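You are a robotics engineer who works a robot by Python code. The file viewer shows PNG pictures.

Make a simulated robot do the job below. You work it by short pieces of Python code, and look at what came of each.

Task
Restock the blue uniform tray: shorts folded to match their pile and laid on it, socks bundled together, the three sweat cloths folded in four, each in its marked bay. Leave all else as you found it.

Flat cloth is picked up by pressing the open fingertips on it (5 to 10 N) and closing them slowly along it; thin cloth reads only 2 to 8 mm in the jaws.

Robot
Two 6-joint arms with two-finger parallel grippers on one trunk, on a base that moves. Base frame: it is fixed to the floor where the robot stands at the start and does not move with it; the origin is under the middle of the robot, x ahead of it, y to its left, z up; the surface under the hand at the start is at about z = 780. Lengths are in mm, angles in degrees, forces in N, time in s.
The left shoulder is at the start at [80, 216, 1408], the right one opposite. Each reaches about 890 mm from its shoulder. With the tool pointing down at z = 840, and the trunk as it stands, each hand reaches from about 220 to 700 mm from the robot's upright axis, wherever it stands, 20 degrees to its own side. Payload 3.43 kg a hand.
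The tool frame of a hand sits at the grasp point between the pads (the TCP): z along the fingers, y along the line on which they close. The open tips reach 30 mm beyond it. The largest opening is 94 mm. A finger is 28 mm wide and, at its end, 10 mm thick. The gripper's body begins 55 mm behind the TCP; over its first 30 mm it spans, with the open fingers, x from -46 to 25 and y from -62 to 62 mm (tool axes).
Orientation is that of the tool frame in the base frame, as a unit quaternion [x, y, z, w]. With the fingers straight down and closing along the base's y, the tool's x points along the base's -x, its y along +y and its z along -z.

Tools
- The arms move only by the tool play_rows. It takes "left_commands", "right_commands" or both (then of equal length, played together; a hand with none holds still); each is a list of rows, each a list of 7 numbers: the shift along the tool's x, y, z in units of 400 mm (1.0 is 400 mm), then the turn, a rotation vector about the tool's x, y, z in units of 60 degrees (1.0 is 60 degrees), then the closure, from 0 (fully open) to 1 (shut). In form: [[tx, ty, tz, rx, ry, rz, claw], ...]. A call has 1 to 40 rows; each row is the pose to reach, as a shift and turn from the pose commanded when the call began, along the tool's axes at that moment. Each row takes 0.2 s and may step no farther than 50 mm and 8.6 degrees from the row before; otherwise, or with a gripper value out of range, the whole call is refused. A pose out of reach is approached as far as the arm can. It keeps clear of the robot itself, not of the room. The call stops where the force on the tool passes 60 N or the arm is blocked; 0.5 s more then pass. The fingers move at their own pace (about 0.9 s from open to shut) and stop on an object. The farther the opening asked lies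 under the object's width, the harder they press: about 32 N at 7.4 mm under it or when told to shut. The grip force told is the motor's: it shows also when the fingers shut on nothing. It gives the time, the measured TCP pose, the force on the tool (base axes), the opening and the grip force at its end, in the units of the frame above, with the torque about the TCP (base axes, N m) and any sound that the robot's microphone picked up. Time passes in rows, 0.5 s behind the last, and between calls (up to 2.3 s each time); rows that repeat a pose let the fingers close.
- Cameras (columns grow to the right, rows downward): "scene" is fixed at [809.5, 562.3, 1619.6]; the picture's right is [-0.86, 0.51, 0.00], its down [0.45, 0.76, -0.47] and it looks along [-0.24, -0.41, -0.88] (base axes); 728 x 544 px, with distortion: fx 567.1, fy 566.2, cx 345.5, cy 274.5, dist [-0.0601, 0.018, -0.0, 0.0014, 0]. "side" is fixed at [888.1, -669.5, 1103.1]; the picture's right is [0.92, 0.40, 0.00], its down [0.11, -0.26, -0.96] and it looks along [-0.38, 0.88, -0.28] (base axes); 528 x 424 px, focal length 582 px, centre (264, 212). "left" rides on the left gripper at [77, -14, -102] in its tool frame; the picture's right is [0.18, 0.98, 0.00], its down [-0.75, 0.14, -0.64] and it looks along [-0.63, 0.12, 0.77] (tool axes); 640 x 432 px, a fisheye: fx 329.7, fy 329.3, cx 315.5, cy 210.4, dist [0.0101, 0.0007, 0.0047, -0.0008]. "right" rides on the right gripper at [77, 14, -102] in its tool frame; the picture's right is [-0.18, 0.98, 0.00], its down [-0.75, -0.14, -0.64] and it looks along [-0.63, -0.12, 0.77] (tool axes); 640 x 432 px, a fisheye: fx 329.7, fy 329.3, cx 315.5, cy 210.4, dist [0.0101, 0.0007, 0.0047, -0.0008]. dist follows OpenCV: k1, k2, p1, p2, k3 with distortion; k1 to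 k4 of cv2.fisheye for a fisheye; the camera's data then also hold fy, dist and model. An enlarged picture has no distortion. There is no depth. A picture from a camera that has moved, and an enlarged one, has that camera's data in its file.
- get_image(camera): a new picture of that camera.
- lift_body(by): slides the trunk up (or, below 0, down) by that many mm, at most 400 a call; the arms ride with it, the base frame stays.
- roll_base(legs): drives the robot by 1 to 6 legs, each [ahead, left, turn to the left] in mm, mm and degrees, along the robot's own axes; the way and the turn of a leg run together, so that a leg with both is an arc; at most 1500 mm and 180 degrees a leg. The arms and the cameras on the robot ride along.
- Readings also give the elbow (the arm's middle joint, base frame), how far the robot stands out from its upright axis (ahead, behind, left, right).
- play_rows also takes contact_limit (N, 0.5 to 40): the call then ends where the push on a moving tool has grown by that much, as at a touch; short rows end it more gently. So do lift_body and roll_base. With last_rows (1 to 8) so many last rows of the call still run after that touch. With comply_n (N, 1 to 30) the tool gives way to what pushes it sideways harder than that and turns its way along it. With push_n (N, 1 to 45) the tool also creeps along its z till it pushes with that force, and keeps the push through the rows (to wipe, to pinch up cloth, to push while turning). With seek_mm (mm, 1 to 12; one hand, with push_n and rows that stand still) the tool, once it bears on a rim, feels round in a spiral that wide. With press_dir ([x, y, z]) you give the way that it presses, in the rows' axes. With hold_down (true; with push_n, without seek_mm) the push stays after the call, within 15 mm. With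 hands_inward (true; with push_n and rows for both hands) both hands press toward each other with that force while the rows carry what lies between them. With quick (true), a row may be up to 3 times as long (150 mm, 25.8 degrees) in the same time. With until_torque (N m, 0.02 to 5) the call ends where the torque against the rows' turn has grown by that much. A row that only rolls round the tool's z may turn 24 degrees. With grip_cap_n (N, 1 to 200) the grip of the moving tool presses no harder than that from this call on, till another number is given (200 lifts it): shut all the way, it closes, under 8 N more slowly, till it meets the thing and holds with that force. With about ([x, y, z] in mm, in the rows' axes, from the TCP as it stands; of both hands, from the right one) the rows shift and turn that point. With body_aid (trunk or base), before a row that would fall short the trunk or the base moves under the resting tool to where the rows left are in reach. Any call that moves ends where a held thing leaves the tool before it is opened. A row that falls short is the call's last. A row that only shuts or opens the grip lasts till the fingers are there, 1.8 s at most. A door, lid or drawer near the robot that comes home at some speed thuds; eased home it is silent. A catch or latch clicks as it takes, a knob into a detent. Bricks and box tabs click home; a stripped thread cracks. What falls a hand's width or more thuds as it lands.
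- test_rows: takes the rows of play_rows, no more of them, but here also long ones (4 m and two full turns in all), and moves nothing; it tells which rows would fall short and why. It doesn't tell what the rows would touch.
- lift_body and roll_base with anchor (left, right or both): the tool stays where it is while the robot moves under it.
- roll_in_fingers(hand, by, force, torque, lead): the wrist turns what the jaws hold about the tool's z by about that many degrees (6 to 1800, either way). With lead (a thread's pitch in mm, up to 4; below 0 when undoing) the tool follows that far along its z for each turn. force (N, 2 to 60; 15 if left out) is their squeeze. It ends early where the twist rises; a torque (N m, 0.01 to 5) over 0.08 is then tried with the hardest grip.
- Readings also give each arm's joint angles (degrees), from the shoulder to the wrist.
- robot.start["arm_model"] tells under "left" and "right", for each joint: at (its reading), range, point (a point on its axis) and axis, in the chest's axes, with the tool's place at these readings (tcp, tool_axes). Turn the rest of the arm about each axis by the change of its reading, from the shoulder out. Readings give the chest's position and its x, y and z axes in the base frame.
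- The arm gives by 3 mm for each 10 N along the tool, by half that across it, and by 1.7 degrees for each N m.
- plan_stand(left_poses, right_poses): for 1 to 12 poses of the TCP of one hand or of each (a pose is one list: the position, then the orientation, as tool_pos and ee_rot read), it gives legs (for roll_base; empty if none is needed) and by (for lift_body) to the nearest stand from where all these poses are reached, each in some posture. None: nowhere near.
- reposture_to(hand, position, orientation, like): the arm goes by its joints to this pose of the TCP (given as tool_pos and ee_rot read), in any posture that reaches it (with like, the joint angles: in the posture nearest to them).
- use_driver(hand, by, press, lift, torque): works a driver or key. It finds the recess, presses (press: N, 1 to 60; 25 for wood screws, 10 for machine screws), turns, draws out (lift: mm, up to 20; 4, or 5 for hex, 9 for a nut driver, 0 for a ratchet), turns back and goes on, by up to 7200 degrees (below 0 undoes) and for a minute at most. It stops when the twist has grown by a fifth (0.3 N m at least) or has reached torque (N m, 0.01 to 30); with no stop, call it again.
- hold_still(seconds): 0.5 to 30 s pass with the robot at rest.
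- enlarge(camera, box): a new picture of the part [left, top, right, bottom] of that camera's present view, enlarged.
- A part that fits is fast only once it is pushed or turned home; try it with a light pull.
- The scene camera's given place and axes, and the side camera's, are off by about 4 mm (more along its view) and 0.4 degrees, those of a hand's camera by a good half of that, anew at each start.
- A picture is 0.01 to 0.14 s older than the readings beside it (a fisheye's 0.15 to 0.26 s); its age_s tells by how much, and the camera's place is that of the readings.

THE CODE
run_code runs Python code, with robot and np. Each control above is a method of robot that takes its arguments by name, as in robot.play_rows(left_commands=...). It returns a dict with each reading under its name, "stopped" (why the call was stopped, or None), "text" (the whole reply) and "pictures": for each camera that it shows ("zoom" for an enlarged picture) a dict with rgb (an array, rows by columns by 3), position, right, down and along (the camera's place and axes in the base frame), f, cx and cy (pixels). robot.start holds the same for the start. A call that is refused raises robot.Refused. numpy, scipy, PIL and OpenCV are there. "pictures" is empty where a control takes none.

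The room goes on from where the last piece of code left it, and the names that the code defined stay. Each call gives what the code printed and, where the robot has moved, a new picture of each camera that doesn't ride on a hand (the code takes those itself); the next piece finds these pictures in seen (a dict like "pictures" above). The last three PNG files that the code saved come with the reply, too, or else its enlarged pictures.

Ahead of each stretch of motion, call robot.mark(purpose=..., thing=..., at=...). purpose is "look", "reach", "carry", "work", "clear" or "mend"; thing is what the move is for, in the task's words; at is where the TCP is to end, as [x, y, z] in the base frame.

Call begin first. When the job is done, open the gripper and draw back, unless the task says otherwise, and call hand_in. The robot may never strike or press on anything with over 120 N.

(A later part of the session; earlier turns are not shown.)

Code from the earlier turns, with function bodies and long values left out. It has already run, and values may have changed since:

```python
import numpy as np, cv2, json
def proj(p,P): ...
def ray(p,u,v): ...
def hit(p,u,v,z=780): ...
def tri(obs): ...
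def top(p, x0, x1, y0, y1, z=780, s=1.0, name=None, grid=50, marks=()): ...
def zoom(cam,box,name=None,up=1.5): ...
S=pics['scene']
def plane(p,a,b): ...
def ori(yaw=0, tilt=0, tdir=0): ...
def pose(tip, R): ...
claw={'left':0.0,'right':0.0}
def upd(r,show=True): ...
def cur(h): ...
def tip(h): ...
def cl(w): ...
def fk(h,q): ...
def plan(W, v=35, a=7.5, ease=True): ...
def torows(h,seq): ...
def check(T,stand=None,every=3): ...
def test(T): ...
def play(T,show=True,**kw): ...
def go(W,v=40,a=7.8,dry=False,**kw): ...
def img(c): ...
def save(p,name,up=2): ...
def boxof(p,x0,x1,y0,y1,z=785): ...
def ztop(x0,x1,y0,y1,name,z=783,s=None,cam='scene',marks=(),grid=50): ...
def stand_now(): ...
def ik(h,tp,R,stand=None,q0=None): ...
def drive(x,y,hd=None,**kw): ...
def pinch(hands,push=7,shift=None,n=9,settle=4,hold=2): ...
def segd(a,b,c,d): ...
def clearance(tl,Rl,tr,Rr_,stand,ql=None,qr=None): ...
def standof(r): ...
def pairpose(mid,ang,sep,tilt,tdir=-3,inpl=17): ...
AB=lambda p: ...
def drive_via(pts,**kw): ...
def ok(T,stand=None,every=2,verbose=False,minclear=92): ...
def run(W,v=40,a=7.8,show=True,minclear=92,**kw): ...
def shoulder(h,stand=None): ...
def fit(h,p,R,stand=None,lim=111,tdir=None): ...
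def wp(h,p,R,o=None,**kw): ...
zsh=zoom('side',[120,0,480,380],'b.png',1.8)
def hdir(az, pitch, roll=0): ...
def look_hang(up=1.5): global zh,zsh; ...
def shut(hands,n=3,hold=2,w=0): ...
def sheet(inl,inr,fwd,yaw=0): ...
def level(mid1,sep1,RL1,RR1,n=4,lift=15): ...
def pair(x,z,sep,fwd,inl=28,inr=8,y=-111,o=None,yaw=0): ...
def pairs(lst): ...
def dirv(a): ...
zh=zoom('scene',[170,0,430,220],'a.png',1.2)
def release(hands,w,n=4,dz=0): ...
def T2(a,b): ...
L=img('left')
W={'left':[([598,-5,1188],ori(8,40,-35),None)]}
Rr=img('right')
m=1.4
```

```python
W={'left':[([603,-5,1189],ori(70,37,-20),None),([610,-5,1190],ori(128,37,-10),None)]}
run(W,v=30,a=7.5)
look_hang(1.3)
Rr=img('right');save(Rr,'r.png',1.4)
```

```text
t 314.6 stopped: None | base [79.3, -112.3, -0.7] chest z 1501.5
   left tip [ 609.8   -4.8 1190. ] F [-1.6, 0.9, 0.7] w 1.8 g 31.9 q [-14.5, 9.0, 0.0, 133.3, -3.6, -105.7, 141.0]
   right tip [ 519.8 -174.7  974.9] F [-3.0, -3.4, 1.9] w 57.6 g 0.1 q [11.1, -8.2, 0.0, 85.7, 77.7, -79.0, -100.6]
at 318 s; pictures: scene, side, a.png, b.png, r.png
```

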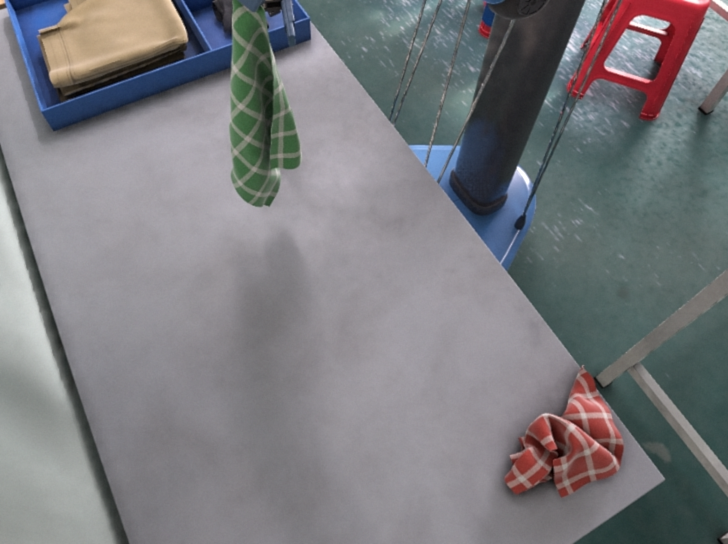

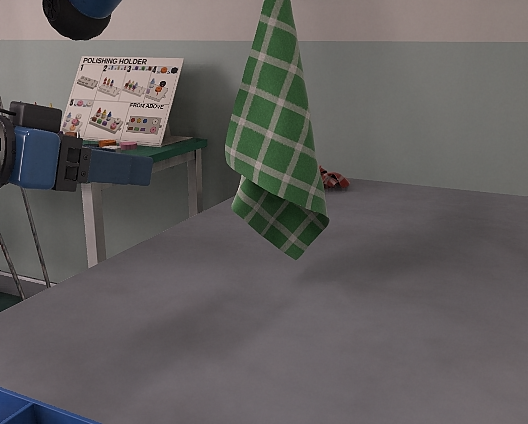

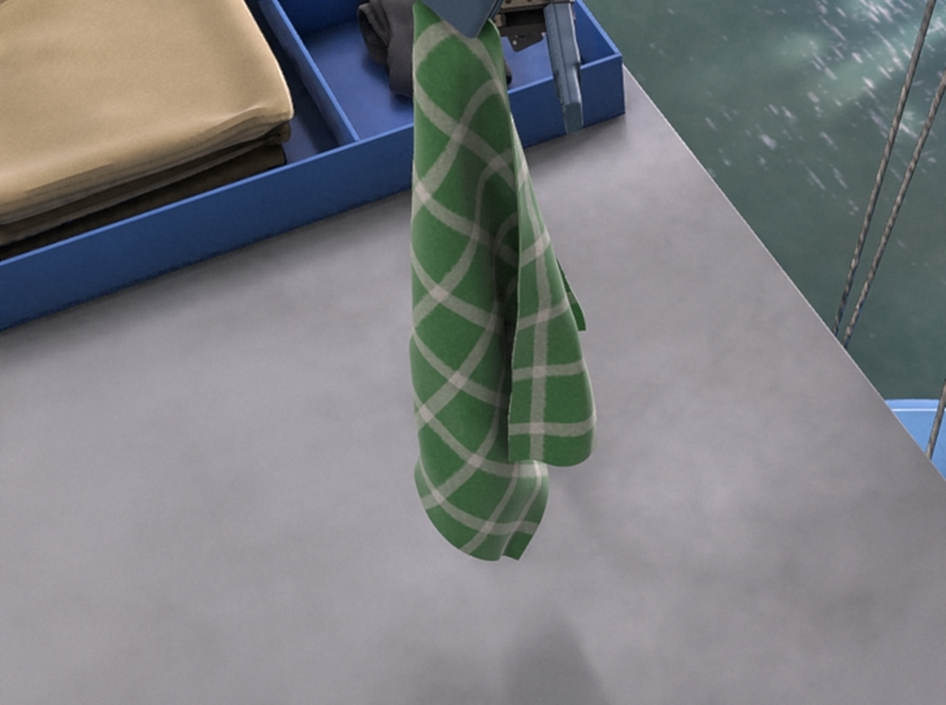

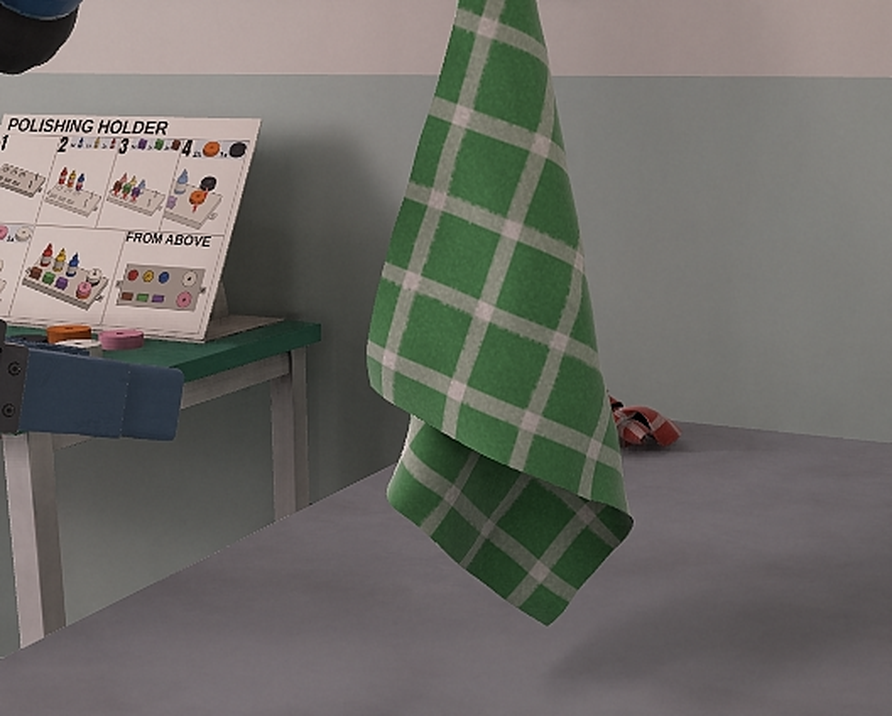

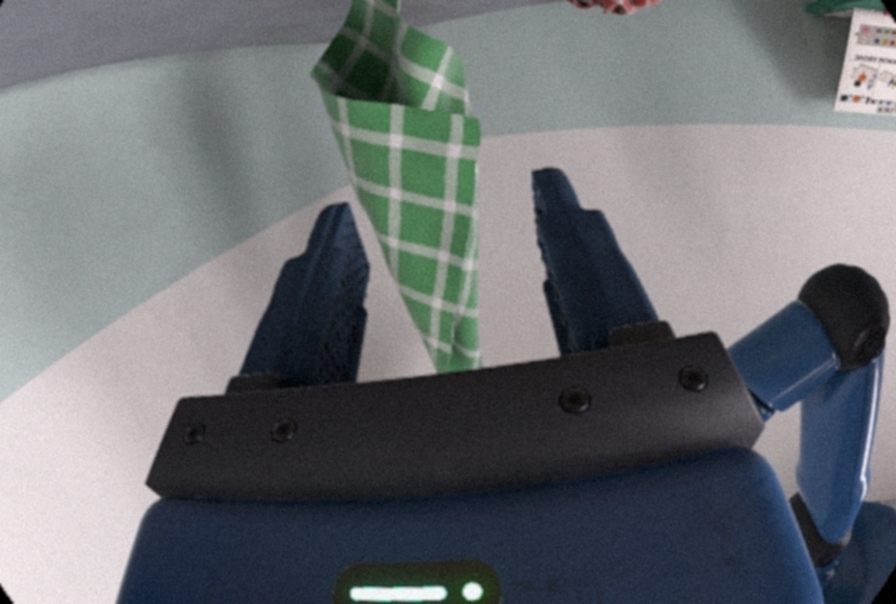

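```python
k=1.69;m=1.4
z1=zoom('scene',[235,70,325,175],'a.png',1.3)
z2=zoom('right',[215,0,375,180],'b.png',1.2)
print('corner',tri([(zh,585/1.3,330/1.3),(Rr,480/m,120/m)]))
for a,b in [((390,360),(455,150)),((457,394),(396,141)),((529,421),(344,128)),((412,283),(449,206)),((483,312),(394,194)),((452,494),(441,83)),((386,497),(462,55))]: print(T2(a,b))
```

```text
corner (array([554.2, -22.8, 956.8]), [1.8439189603195205, 1.8439189603197559])
(array([570. , -31.1, 972.1]), 1.7)
(array([608.4, -36.6, 959.8]), 2.1)
(array([646.2, -36.5, 947.2]), 0.7)
(array([ 581.7,  -29.9, 1010.1]), 1.6)
(array([620.3, -32.6, 998.3]), 1.0)
(array([587.9,  -4.9, 913.7]), 16.2)
(array([560.4, -20.6, 905.3]), 8.3)
at 318 s; pictures: a.png, b.png
```

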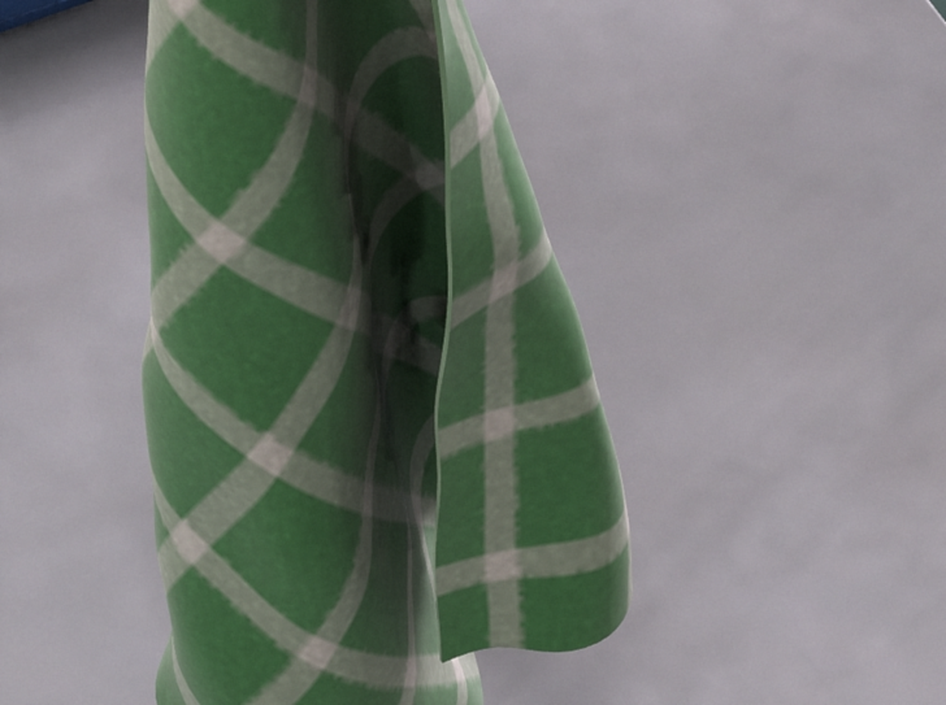

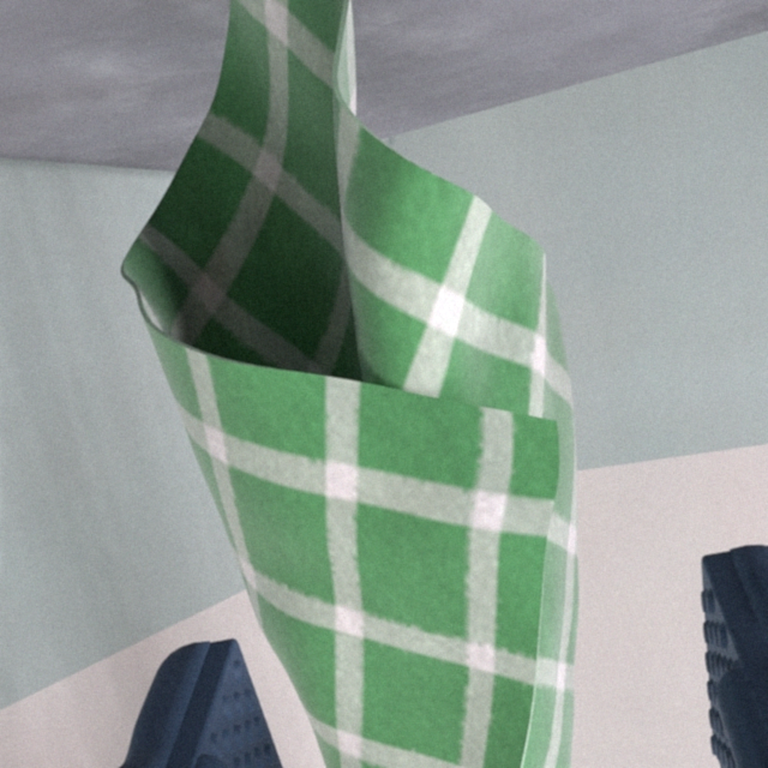

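```python
g=np.array([581,-27,965.]);Rg=hdir(12,12); ax=Rg.apply([0,0,1])
W={'right':[([490,-110,982],hdir(40,14),44),(g-ax*62,Rg,34)]}
run(W,v=28,a=7)
Rr=img('right');save(Rr,'r.png',1.5)
z3s=zoom('side',[170,100,340,260],'b.png',1.6)
```

```text
t 319.9 stopped: None | base [79.3, -112.3, -0.7] chest z 1501.5
   left tip [ 609.8   -4.5 1190.1] F [2.0, 1.7, 1.2] w 1.8 g 32.4 q [-14.5, 9.1, 0.0, 133.4, -3.5, -105.8, 140.8]
   right tip [ 491.8 -100.6  982.9] F [-4.4, -4.9, 2.6] w 41.6 g 0.1 q [-33.7, -25.4, 0.0, 100.1, 117.2, -3.2, -117.6]
at 321 s; pictures: scene, side, r.png, b.png
```

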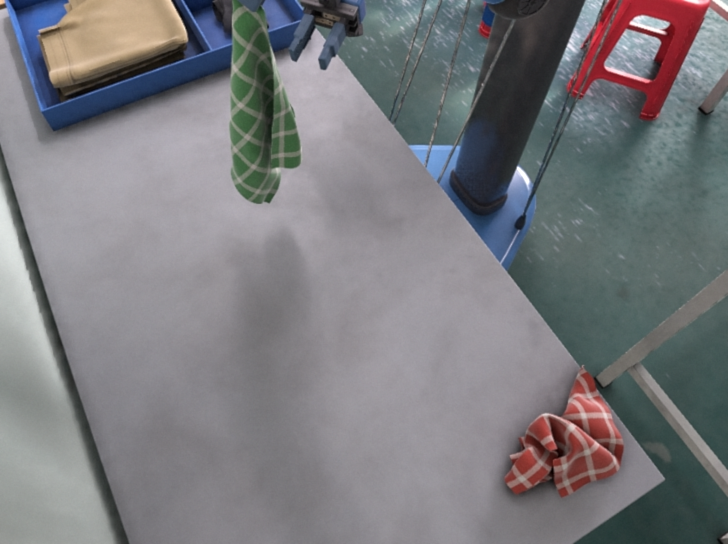

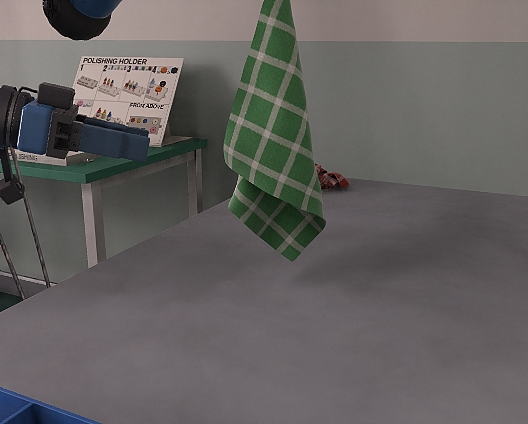

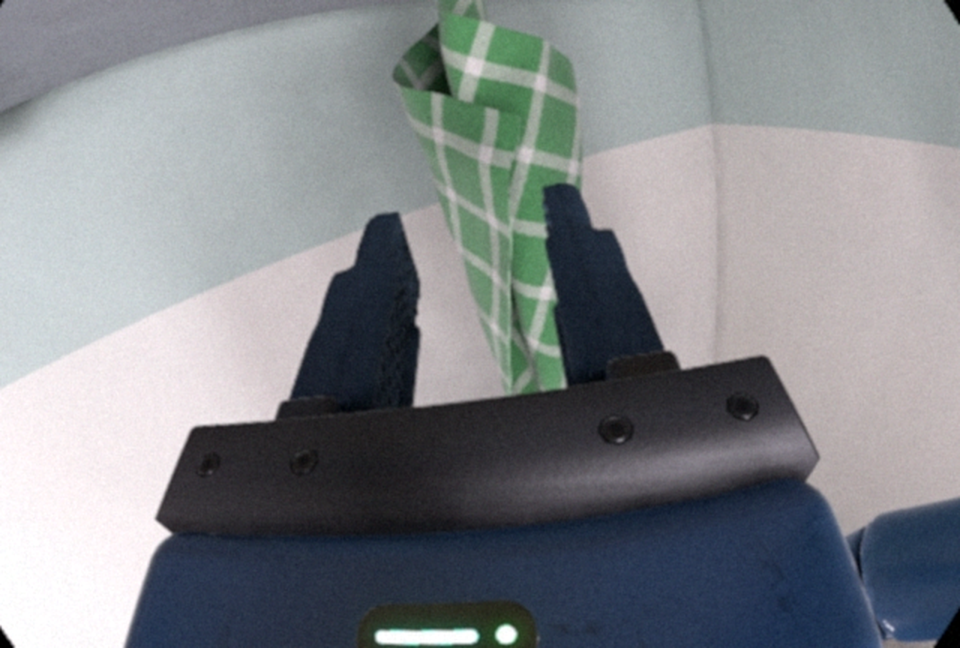

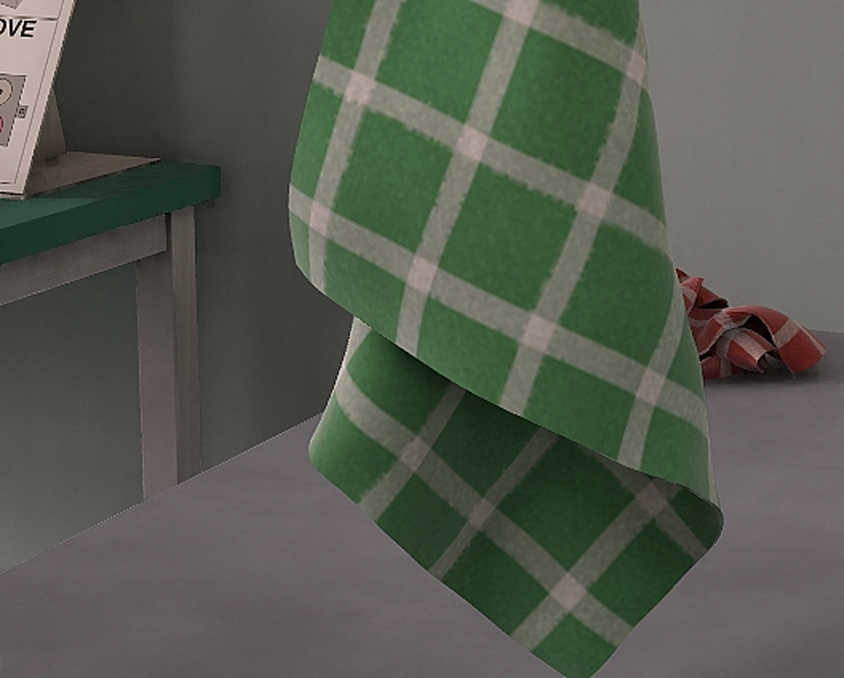

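```python
Rp=z2  # earlier enlarged right view
def T3(a,b): 
    X,e=tri([(Rp,a[0]/1.2,a[1]/1.2),(Rr,b[0]/1.5,b[1]/1.5)]); return X,round(e[0],1)
print('flap x1',T3((488,510),(487,155)),'corner',T3((556,421),(521,115)))
print('inner',T3((448,312),(472,66)),T3((540,355),(541,83)),T3((568,535),(526,156)))
print('side/right corner',tri([(z3s,296/1.6,262/1.6),(Rr,521/1.5,115/1.5)]),tri([(z3s,318/1.6,216/1.6),(Rr,487/1.5,155/1.5)]),tri([(z3s,345/1.6,400/1.6),(Rr,472/1.5,66/1.5)]))
z4=zoom('right',[250,0,410,170],'a.png',1.3)
print(cur('right')[1].as_matrix().round(2).tolist())
```

```text
flap x1 (array([572.3, -36.2, 973.2]), 0.5) corner (array([556. , -23.3, 955.9]), 0.8)
inner (array([575.6, -32.7, 927.6]), 0.8) (array([567. ,   2.3, 941.7]), 0.5) (array([556.5, -24.6, 979.8]), 4.2)
side/right corner (array([553.9, -24.5, 956.3]), [1.4091323769287116, 1.4091323769284405]) (array([568.6, -38.3, 973.5]), [1.4250614442435063, 1.4250614442433414]) (array([574.4, -34.5, 923.5]), [3.5642135633261702, 3.5642135633261383])
[[-0.2, -0.59, 0.79], [-0.14, 0.81, 0.57], [-0.97, 0.01, -0.24]]
at 321 s; pictures: a.png
```

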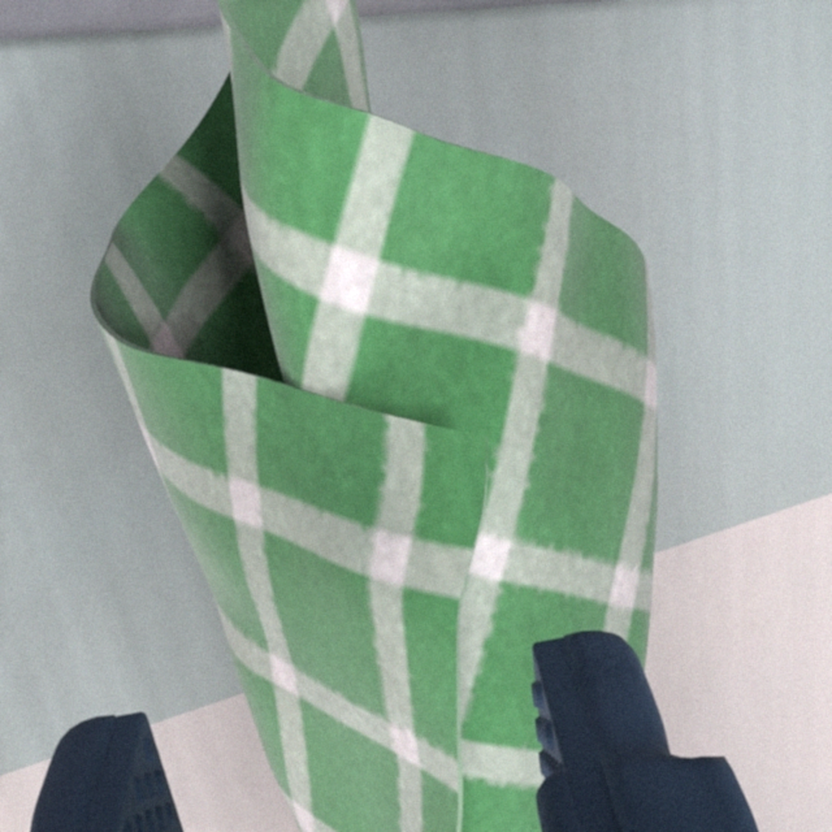

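```python
robot.mark(purpose='mend',thing='green sweat cloth (second corner)',at=[580,-100,965])
W={'left':[([590,-5,1189],ori(70,38,-22),None),([552,-5,1187],ori(12,40,-40),None)],
   'right':[([505,-175,990],hdir(62,18),52),([555,-215,990],hdir(88,22),56)]}
run(W,v=30,a=7)
look_hang(1.3)
Rr=img('right');save(Rr,'r.png',1.4)
```

```text
t 325.2 stopped: None | base [79.3, -112.3, -0.7] chest z 1501.5
   left tip [ 552.    -5.3 1186.8] F [1.6, -0.4, 0.9] w 1.8 g 32.1 q [-1.1, 1.2, 0.0, 140.4, 24.9, -106.6, 28.8]
   right tip [ 554.7 -214.3  989.3] F [-2.6, -2.3, 1.7] w 54.4 g 0.1 q [14.2, 8.3, 0.0, 75.5, 66.5, -99.6, -100.9]
at 328 s; pictures: scene, side, a.png, b.png, r.png
```

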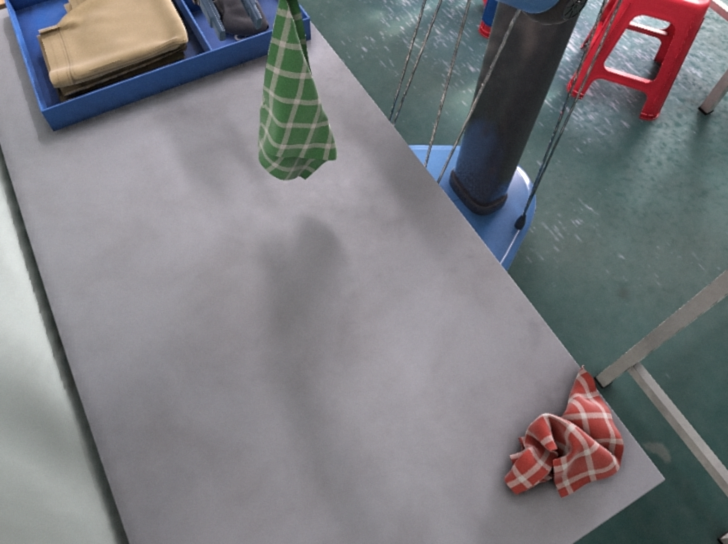

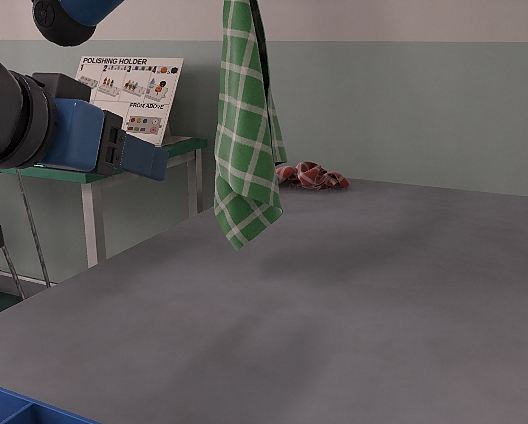

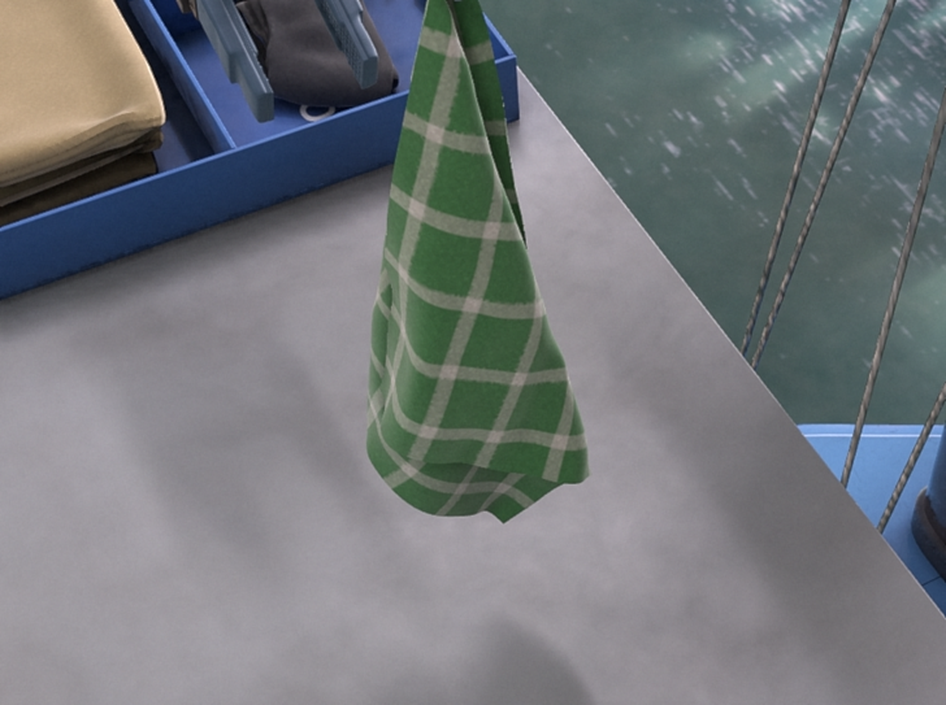

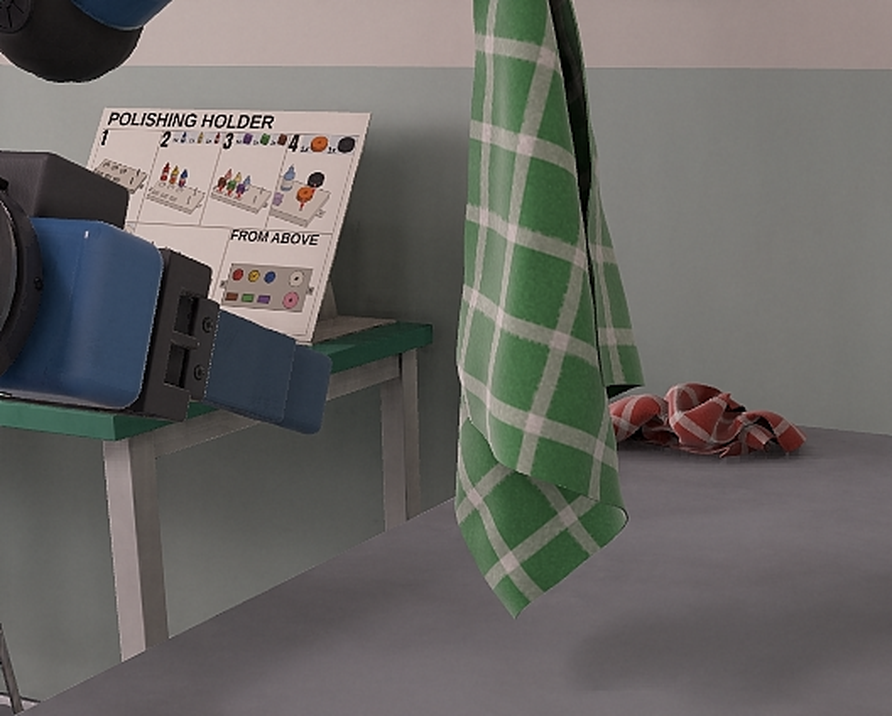

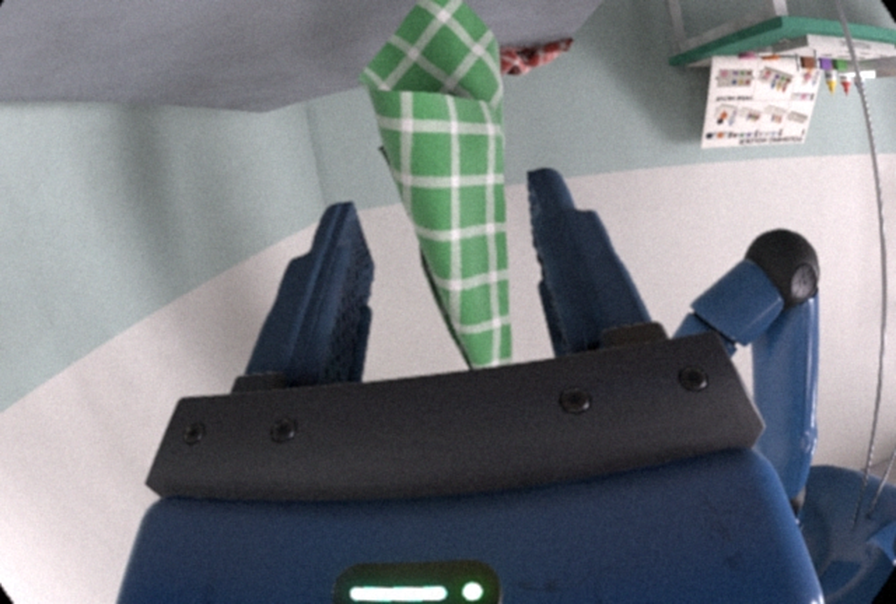

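```python
z3s=zoom('side',[235,60,305,200],'a.png',1.9)
z2=zoom('right',[240,30,380,220],'b.png',1.2)
z1=zoom('scene',[240,50,345,190],'c.png',1.3)
print(tri([(zsh,610/1.69,397/1.69),(Rr,380/1.4,148/1.4)]),T2((642,385),(392,160)))
```

```text
(array([617.5, -13.8, 955.3]), [0.7999895616912753, 0.7999895616911611]) (array([619.1,  19.2, 960.8]), 6.6)
at 330 s; pictures: a.png, b.png, c.png
```

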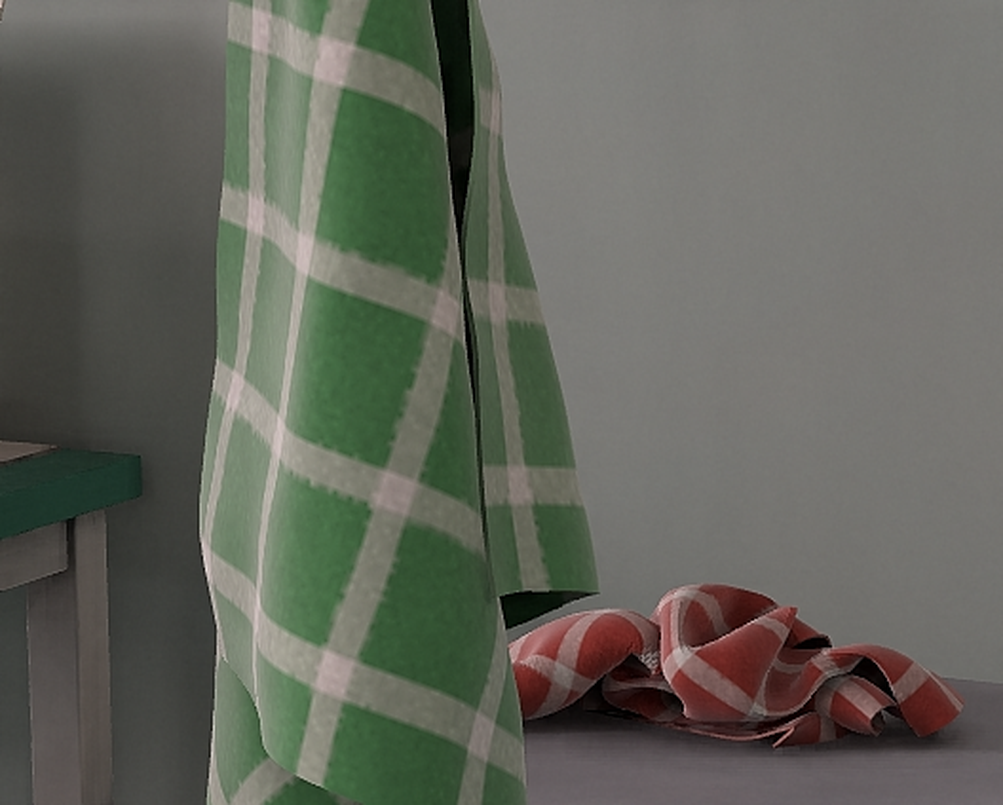

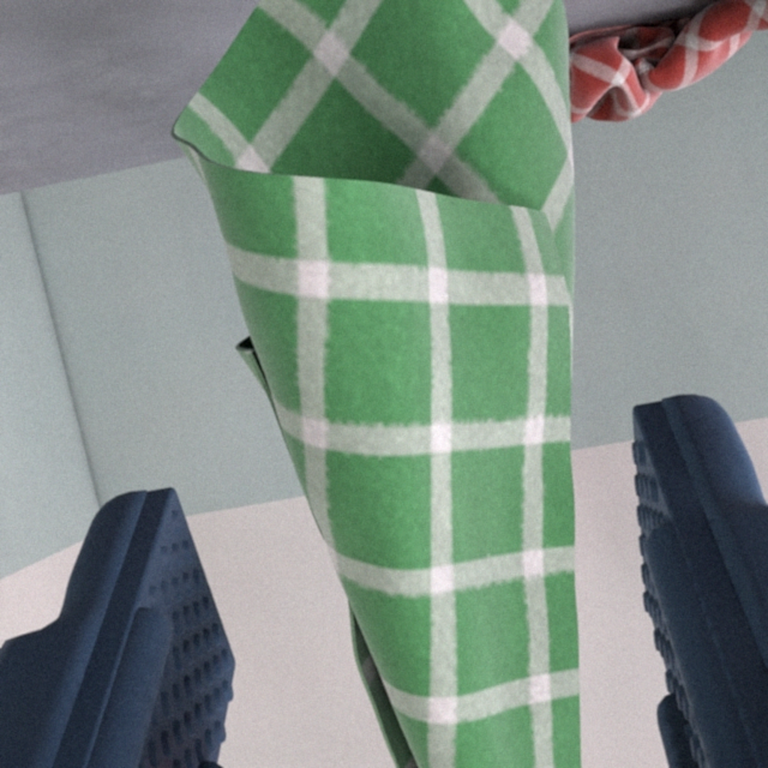

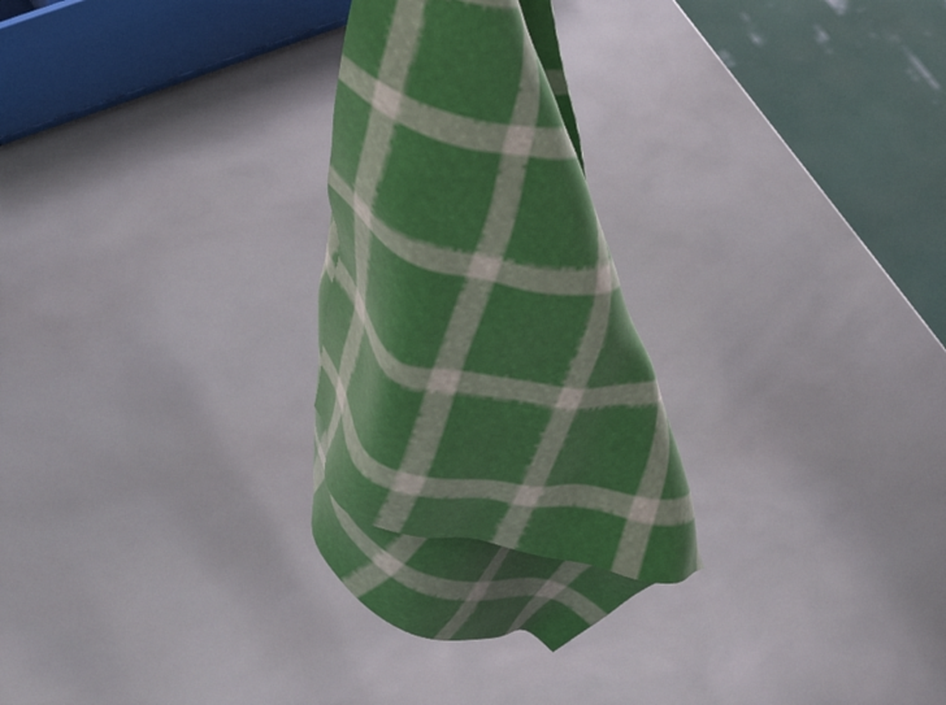

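```python
robot.mark(purpose='mend',thing='green sweat cloth (lay down to free a corner)',at=[570,170,860])
W={'left':[wp('left',[570,-80,1160],ori(8,40,-45)),wp('left',[578,-105,1125],ori(5,38,-55)),wp('left',[580,-40,1070],ori(2,34,-65)),wp('left',[578,60,975],ori(0,32,-80)),wp('left',[575,160,868],ori(0,30,-90))],
   'right':[([565,-290,995],hdir(88,40),50),wp('right',[580,-330,985],hdir(90,60),44),wp('right',[590,-330,960],hdir(92,75),40),wp('right',[595,-310,940],hdir(95,85),38),wp('right',[600,-290,930],ori(100),38)]}
run(W,v=32)
z1=ztop(460,740,-260,220,'a.png',z=786,s=2.4)
z3s=zoom('side',[150,200,400,380],'b.png',1.8)
```

```text
t 333.8 stopped: None | base [79.3, -112.3, -0.7] chest z 1501.5
   left tip [574.9 161.4 869. ] F [1.0, -1.5, 0.5] w 1.8 g 32.0 q [24.0, 16.5, 0.0, 63.6, 27.2, -92.2, -25.2]
   right tip [ 600.7 -290.6  930.7] F [-0.8, 0.1, 0.5] w 37.6 g 0.0 q [-5.8, 13.8, 0.0, 84.2, -0.1, -98.1, -94.9]
at 334 s; pictures: scene, side, a.png, b.png
```

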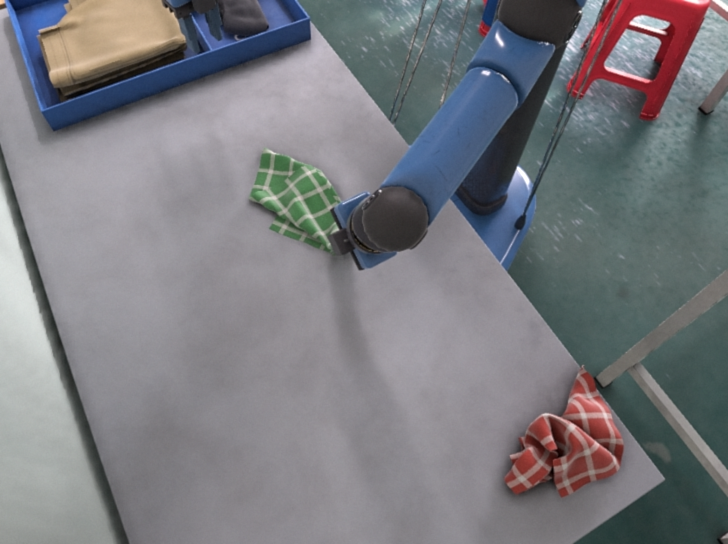

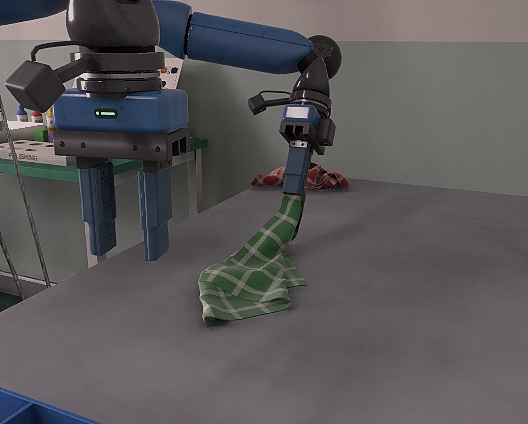

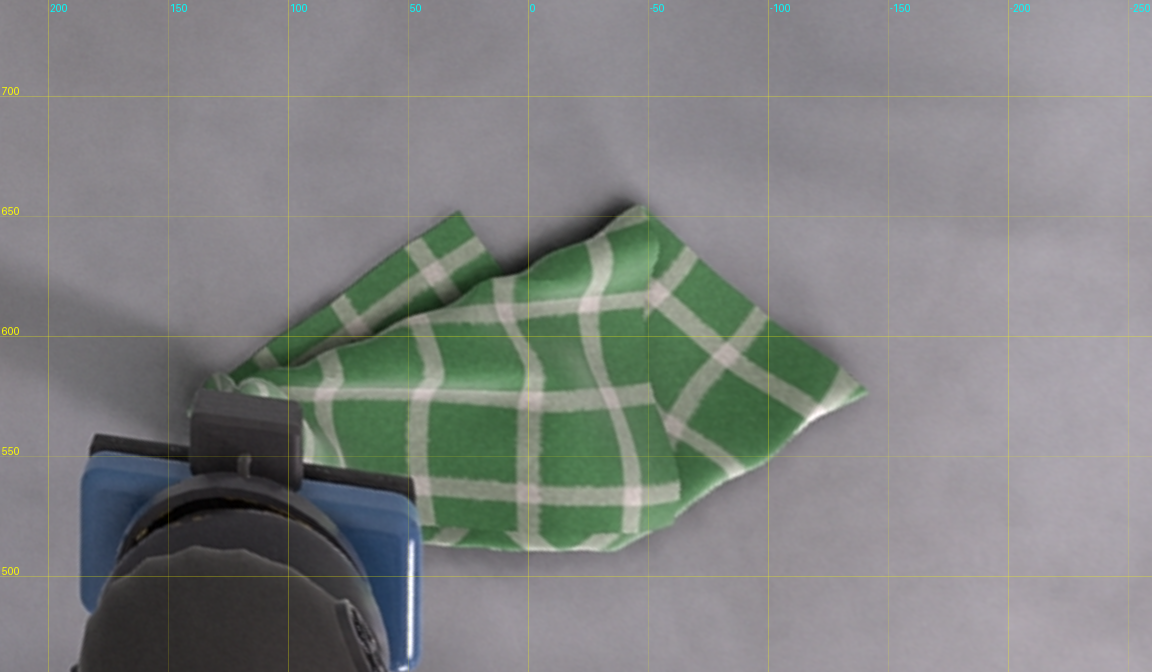

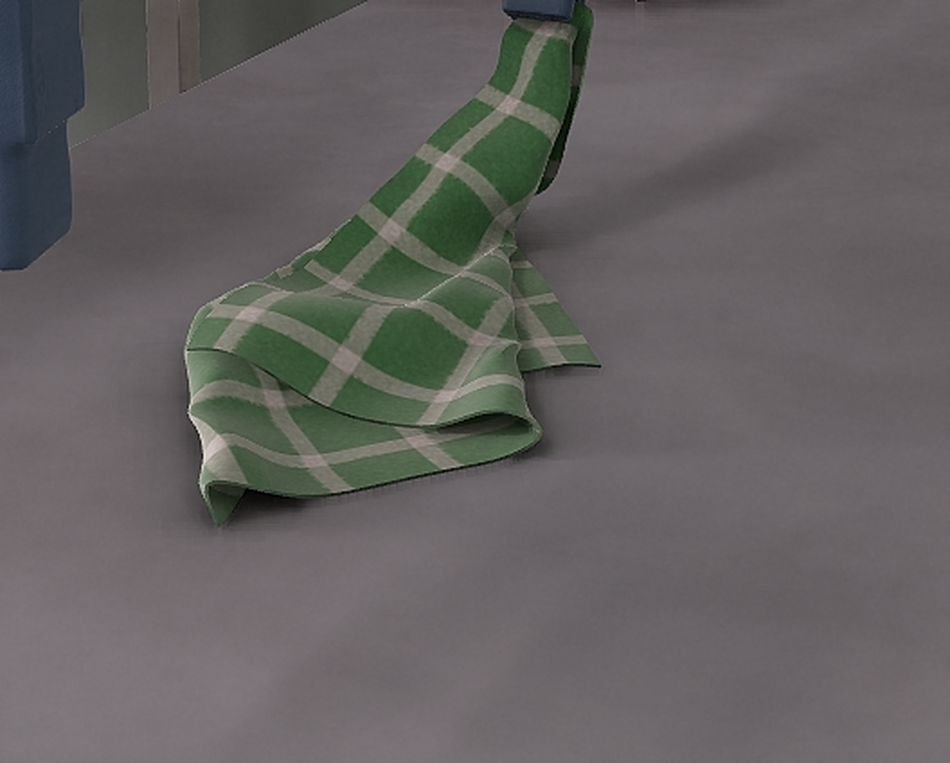

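```python
s=stand_now(); st2=(s[0],s[1],s[2],1325)
cR=np.array([652,28,784.5]); gR=cR+dirv(170)*11
Rl=fit('left',[470,165,880],ori(10,22,-75),stand=st2); print(ik('right',gR,ori(80),st2)[:2],ik('left',[470,165,880],Rl,st2)[:2])
robot.mark(purpose='reach',thing='green sweat cloth (second corner)',at=list(gR+[0,0,28]))
run({'left':[([470,165,880],Rl,None)],'right':[(gR+[-5,-25,222],fit('right',gR+[-5,-25,45],ori(80),stand=st2),37)]},v=36,show=False)
upd(robot.lift_body(by=-177,anchor='left'))
Rr=img('right');save(Rr,'r.png',1.4)
```

```text
(array([-37.5,  48. ,   0. ,  32.2,   0. , -80.2, -43.1]), 6.923445919508531e-10) (array([  32.1,  -10.9,    0. ,  130.7,   28.1, -109. ,  -12.8]), 1.7419593161719263e-05)
t 339.4 stopped: None | base [79.3, -112.3, -0.7] chest z 1324.4
   left tip [470.7 165.6 880.6] F [-0.5, 2.1, 2.9] w 1.8 g 32.5 q [32.2, -10.3, 0.0, 130.5, 28.3, -109.8, -12.6]
   right tip [636.6   5.3 830.4] F [-0.7, -1.2, -0.6] w 37.6 g 0.1 q [-35.8, 40.1, 0.0, 55.5, 0.0, -95.5, -44.8]
at 339 s; pictures: scene, side, r.png
```

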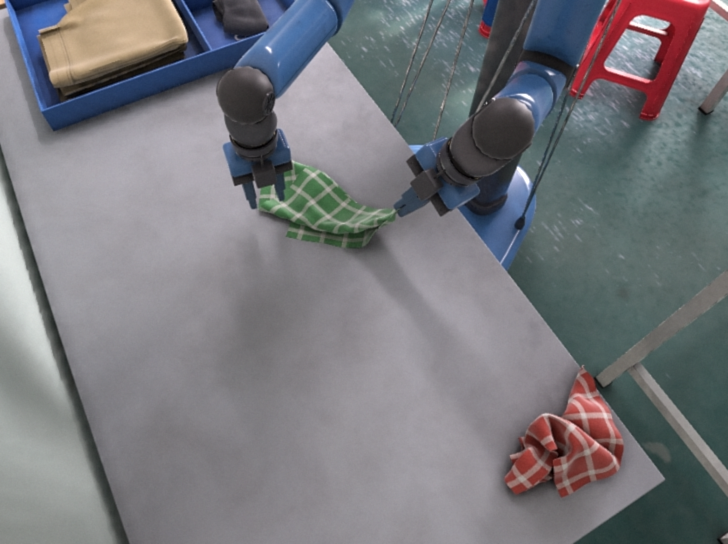

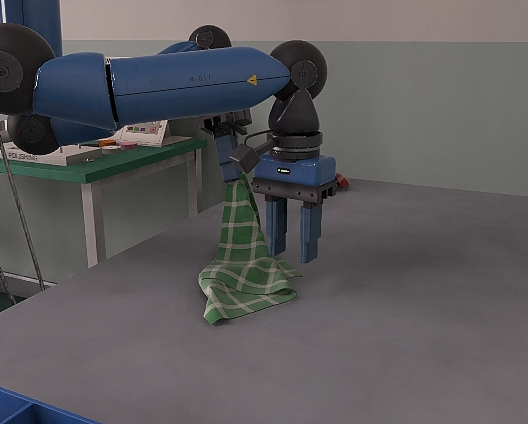

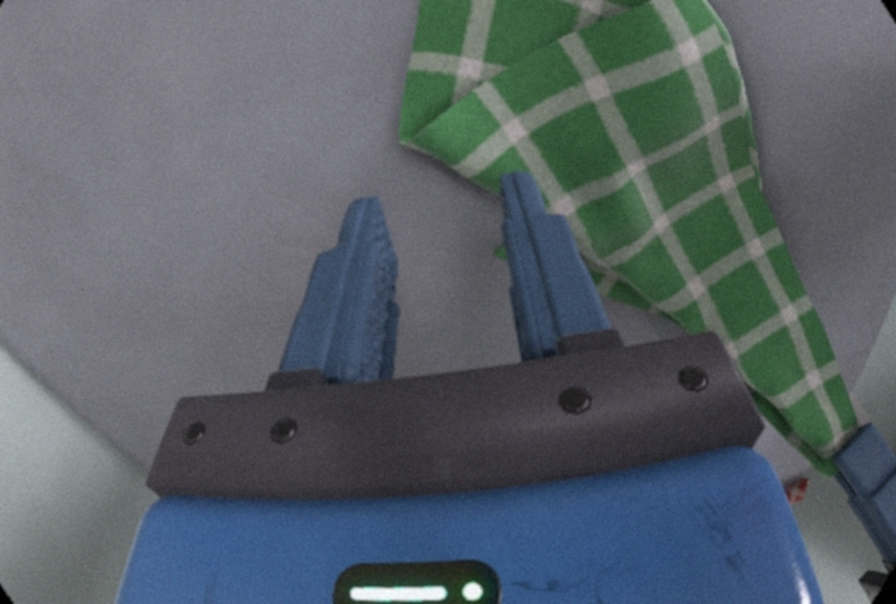

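```python
z1=ztop(480,700,-120,200,'a.png',z=782,s=3.2)
print(hit(Rr,494/1.4,255/1.4,782))
```

```text
[629.8  59.7 782. ]
at 339 s; pictures: a.png
```

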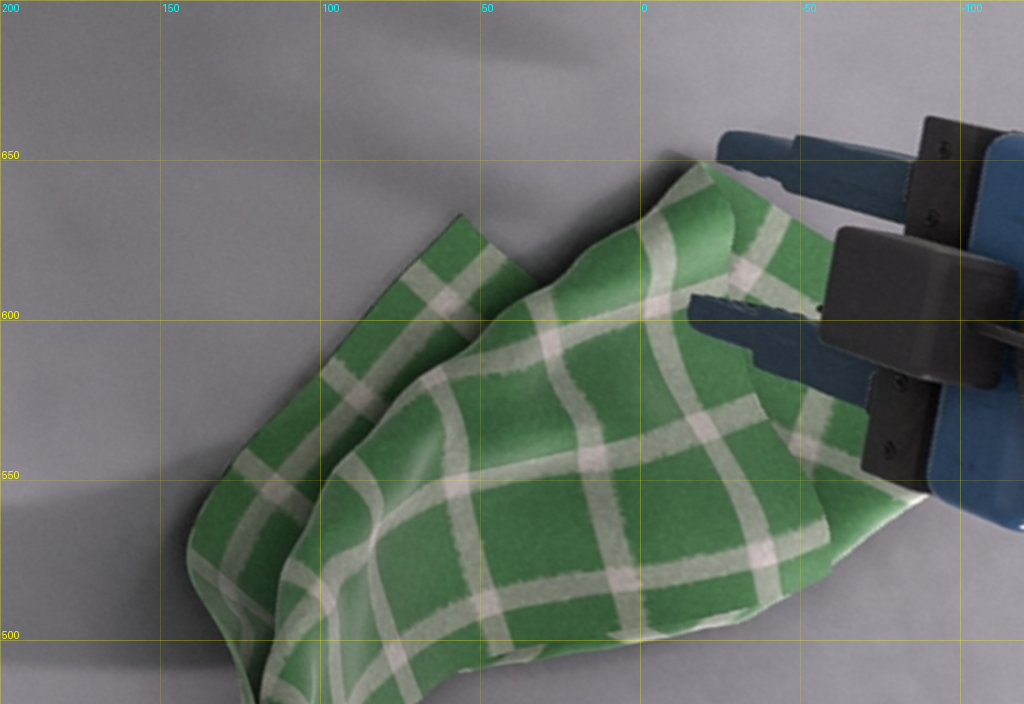

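```python
cR=np.array([631,58.5,784.5]); gR=cR+dirv(172)*9
run({'right':[(gR+[3,-8,36],ori(82),34),(gR+[0,0,14],ori(82),34),(gR,None,None)]},v=18,show=False)
Rr=img('right');save(Rr,'r0.png',1.1)
pinch(['right'],7,{'right':list(-dirv(172)*4)},n=7,settle=3,hold=2)
Rr=img('right');save(Rr,'r.png',1.1)
```

```text
t 344.4 stopped: None | base [79.3, -112.3, -0.7] chest z 1324.5
   left tip [470.3 165.6 880.2] F [-1.8, 1.0, 1.1] w 1.8 g 32.0 q [32.2, -10.3, 0.0, 130.4, 28.3, -109.6, -12.7]
   right tip [625.2  59.9 782.4] F [-2.6, -0.3, 7.0] w 0.0 g 24.7 q [-40.6, 52.7, 0.0, 22.5, 0.1, -75.5, -41.7]
at 344 s; pictures: scene, side, r0.png, r.png
```

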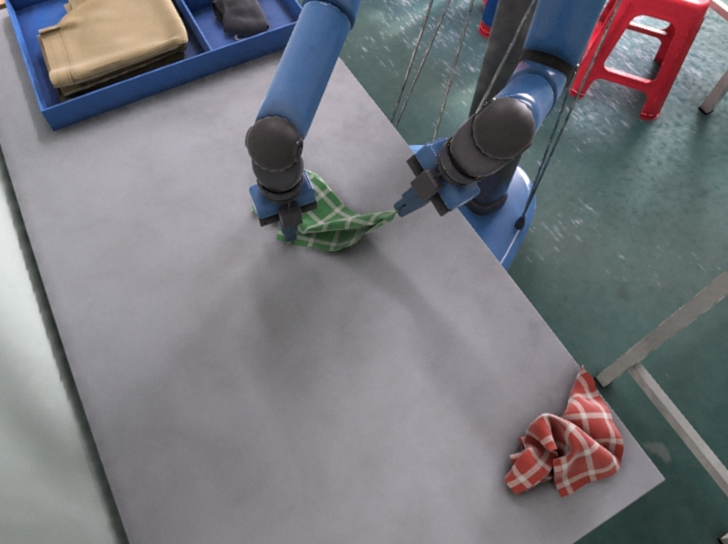

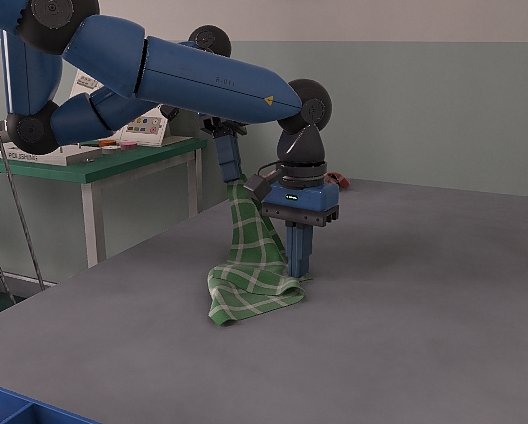

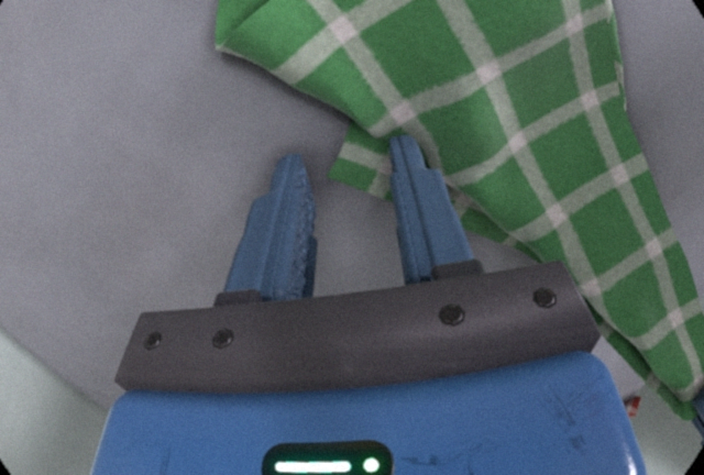

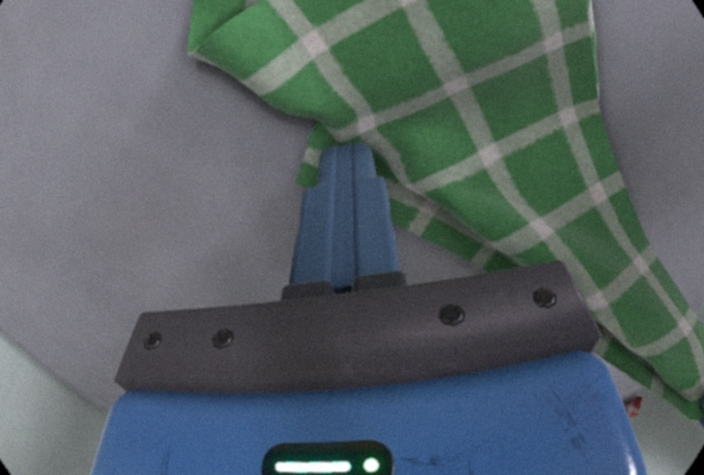

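```python
print(tip('right'), tip('left'), claw)
z=ztop(400,720,-160,240,'a.png')
pr=img('right'); save(pr,'b.png',1.5)
ps=img('scene'); save(ps,'c.png',1.5)
```

```text
[625.2  59.9 782.4] [470.3 165.6 880.2] {'left': 1.0, 'right': 1.0}
at 344 s; pictures: a.png, b.png, c.png
```

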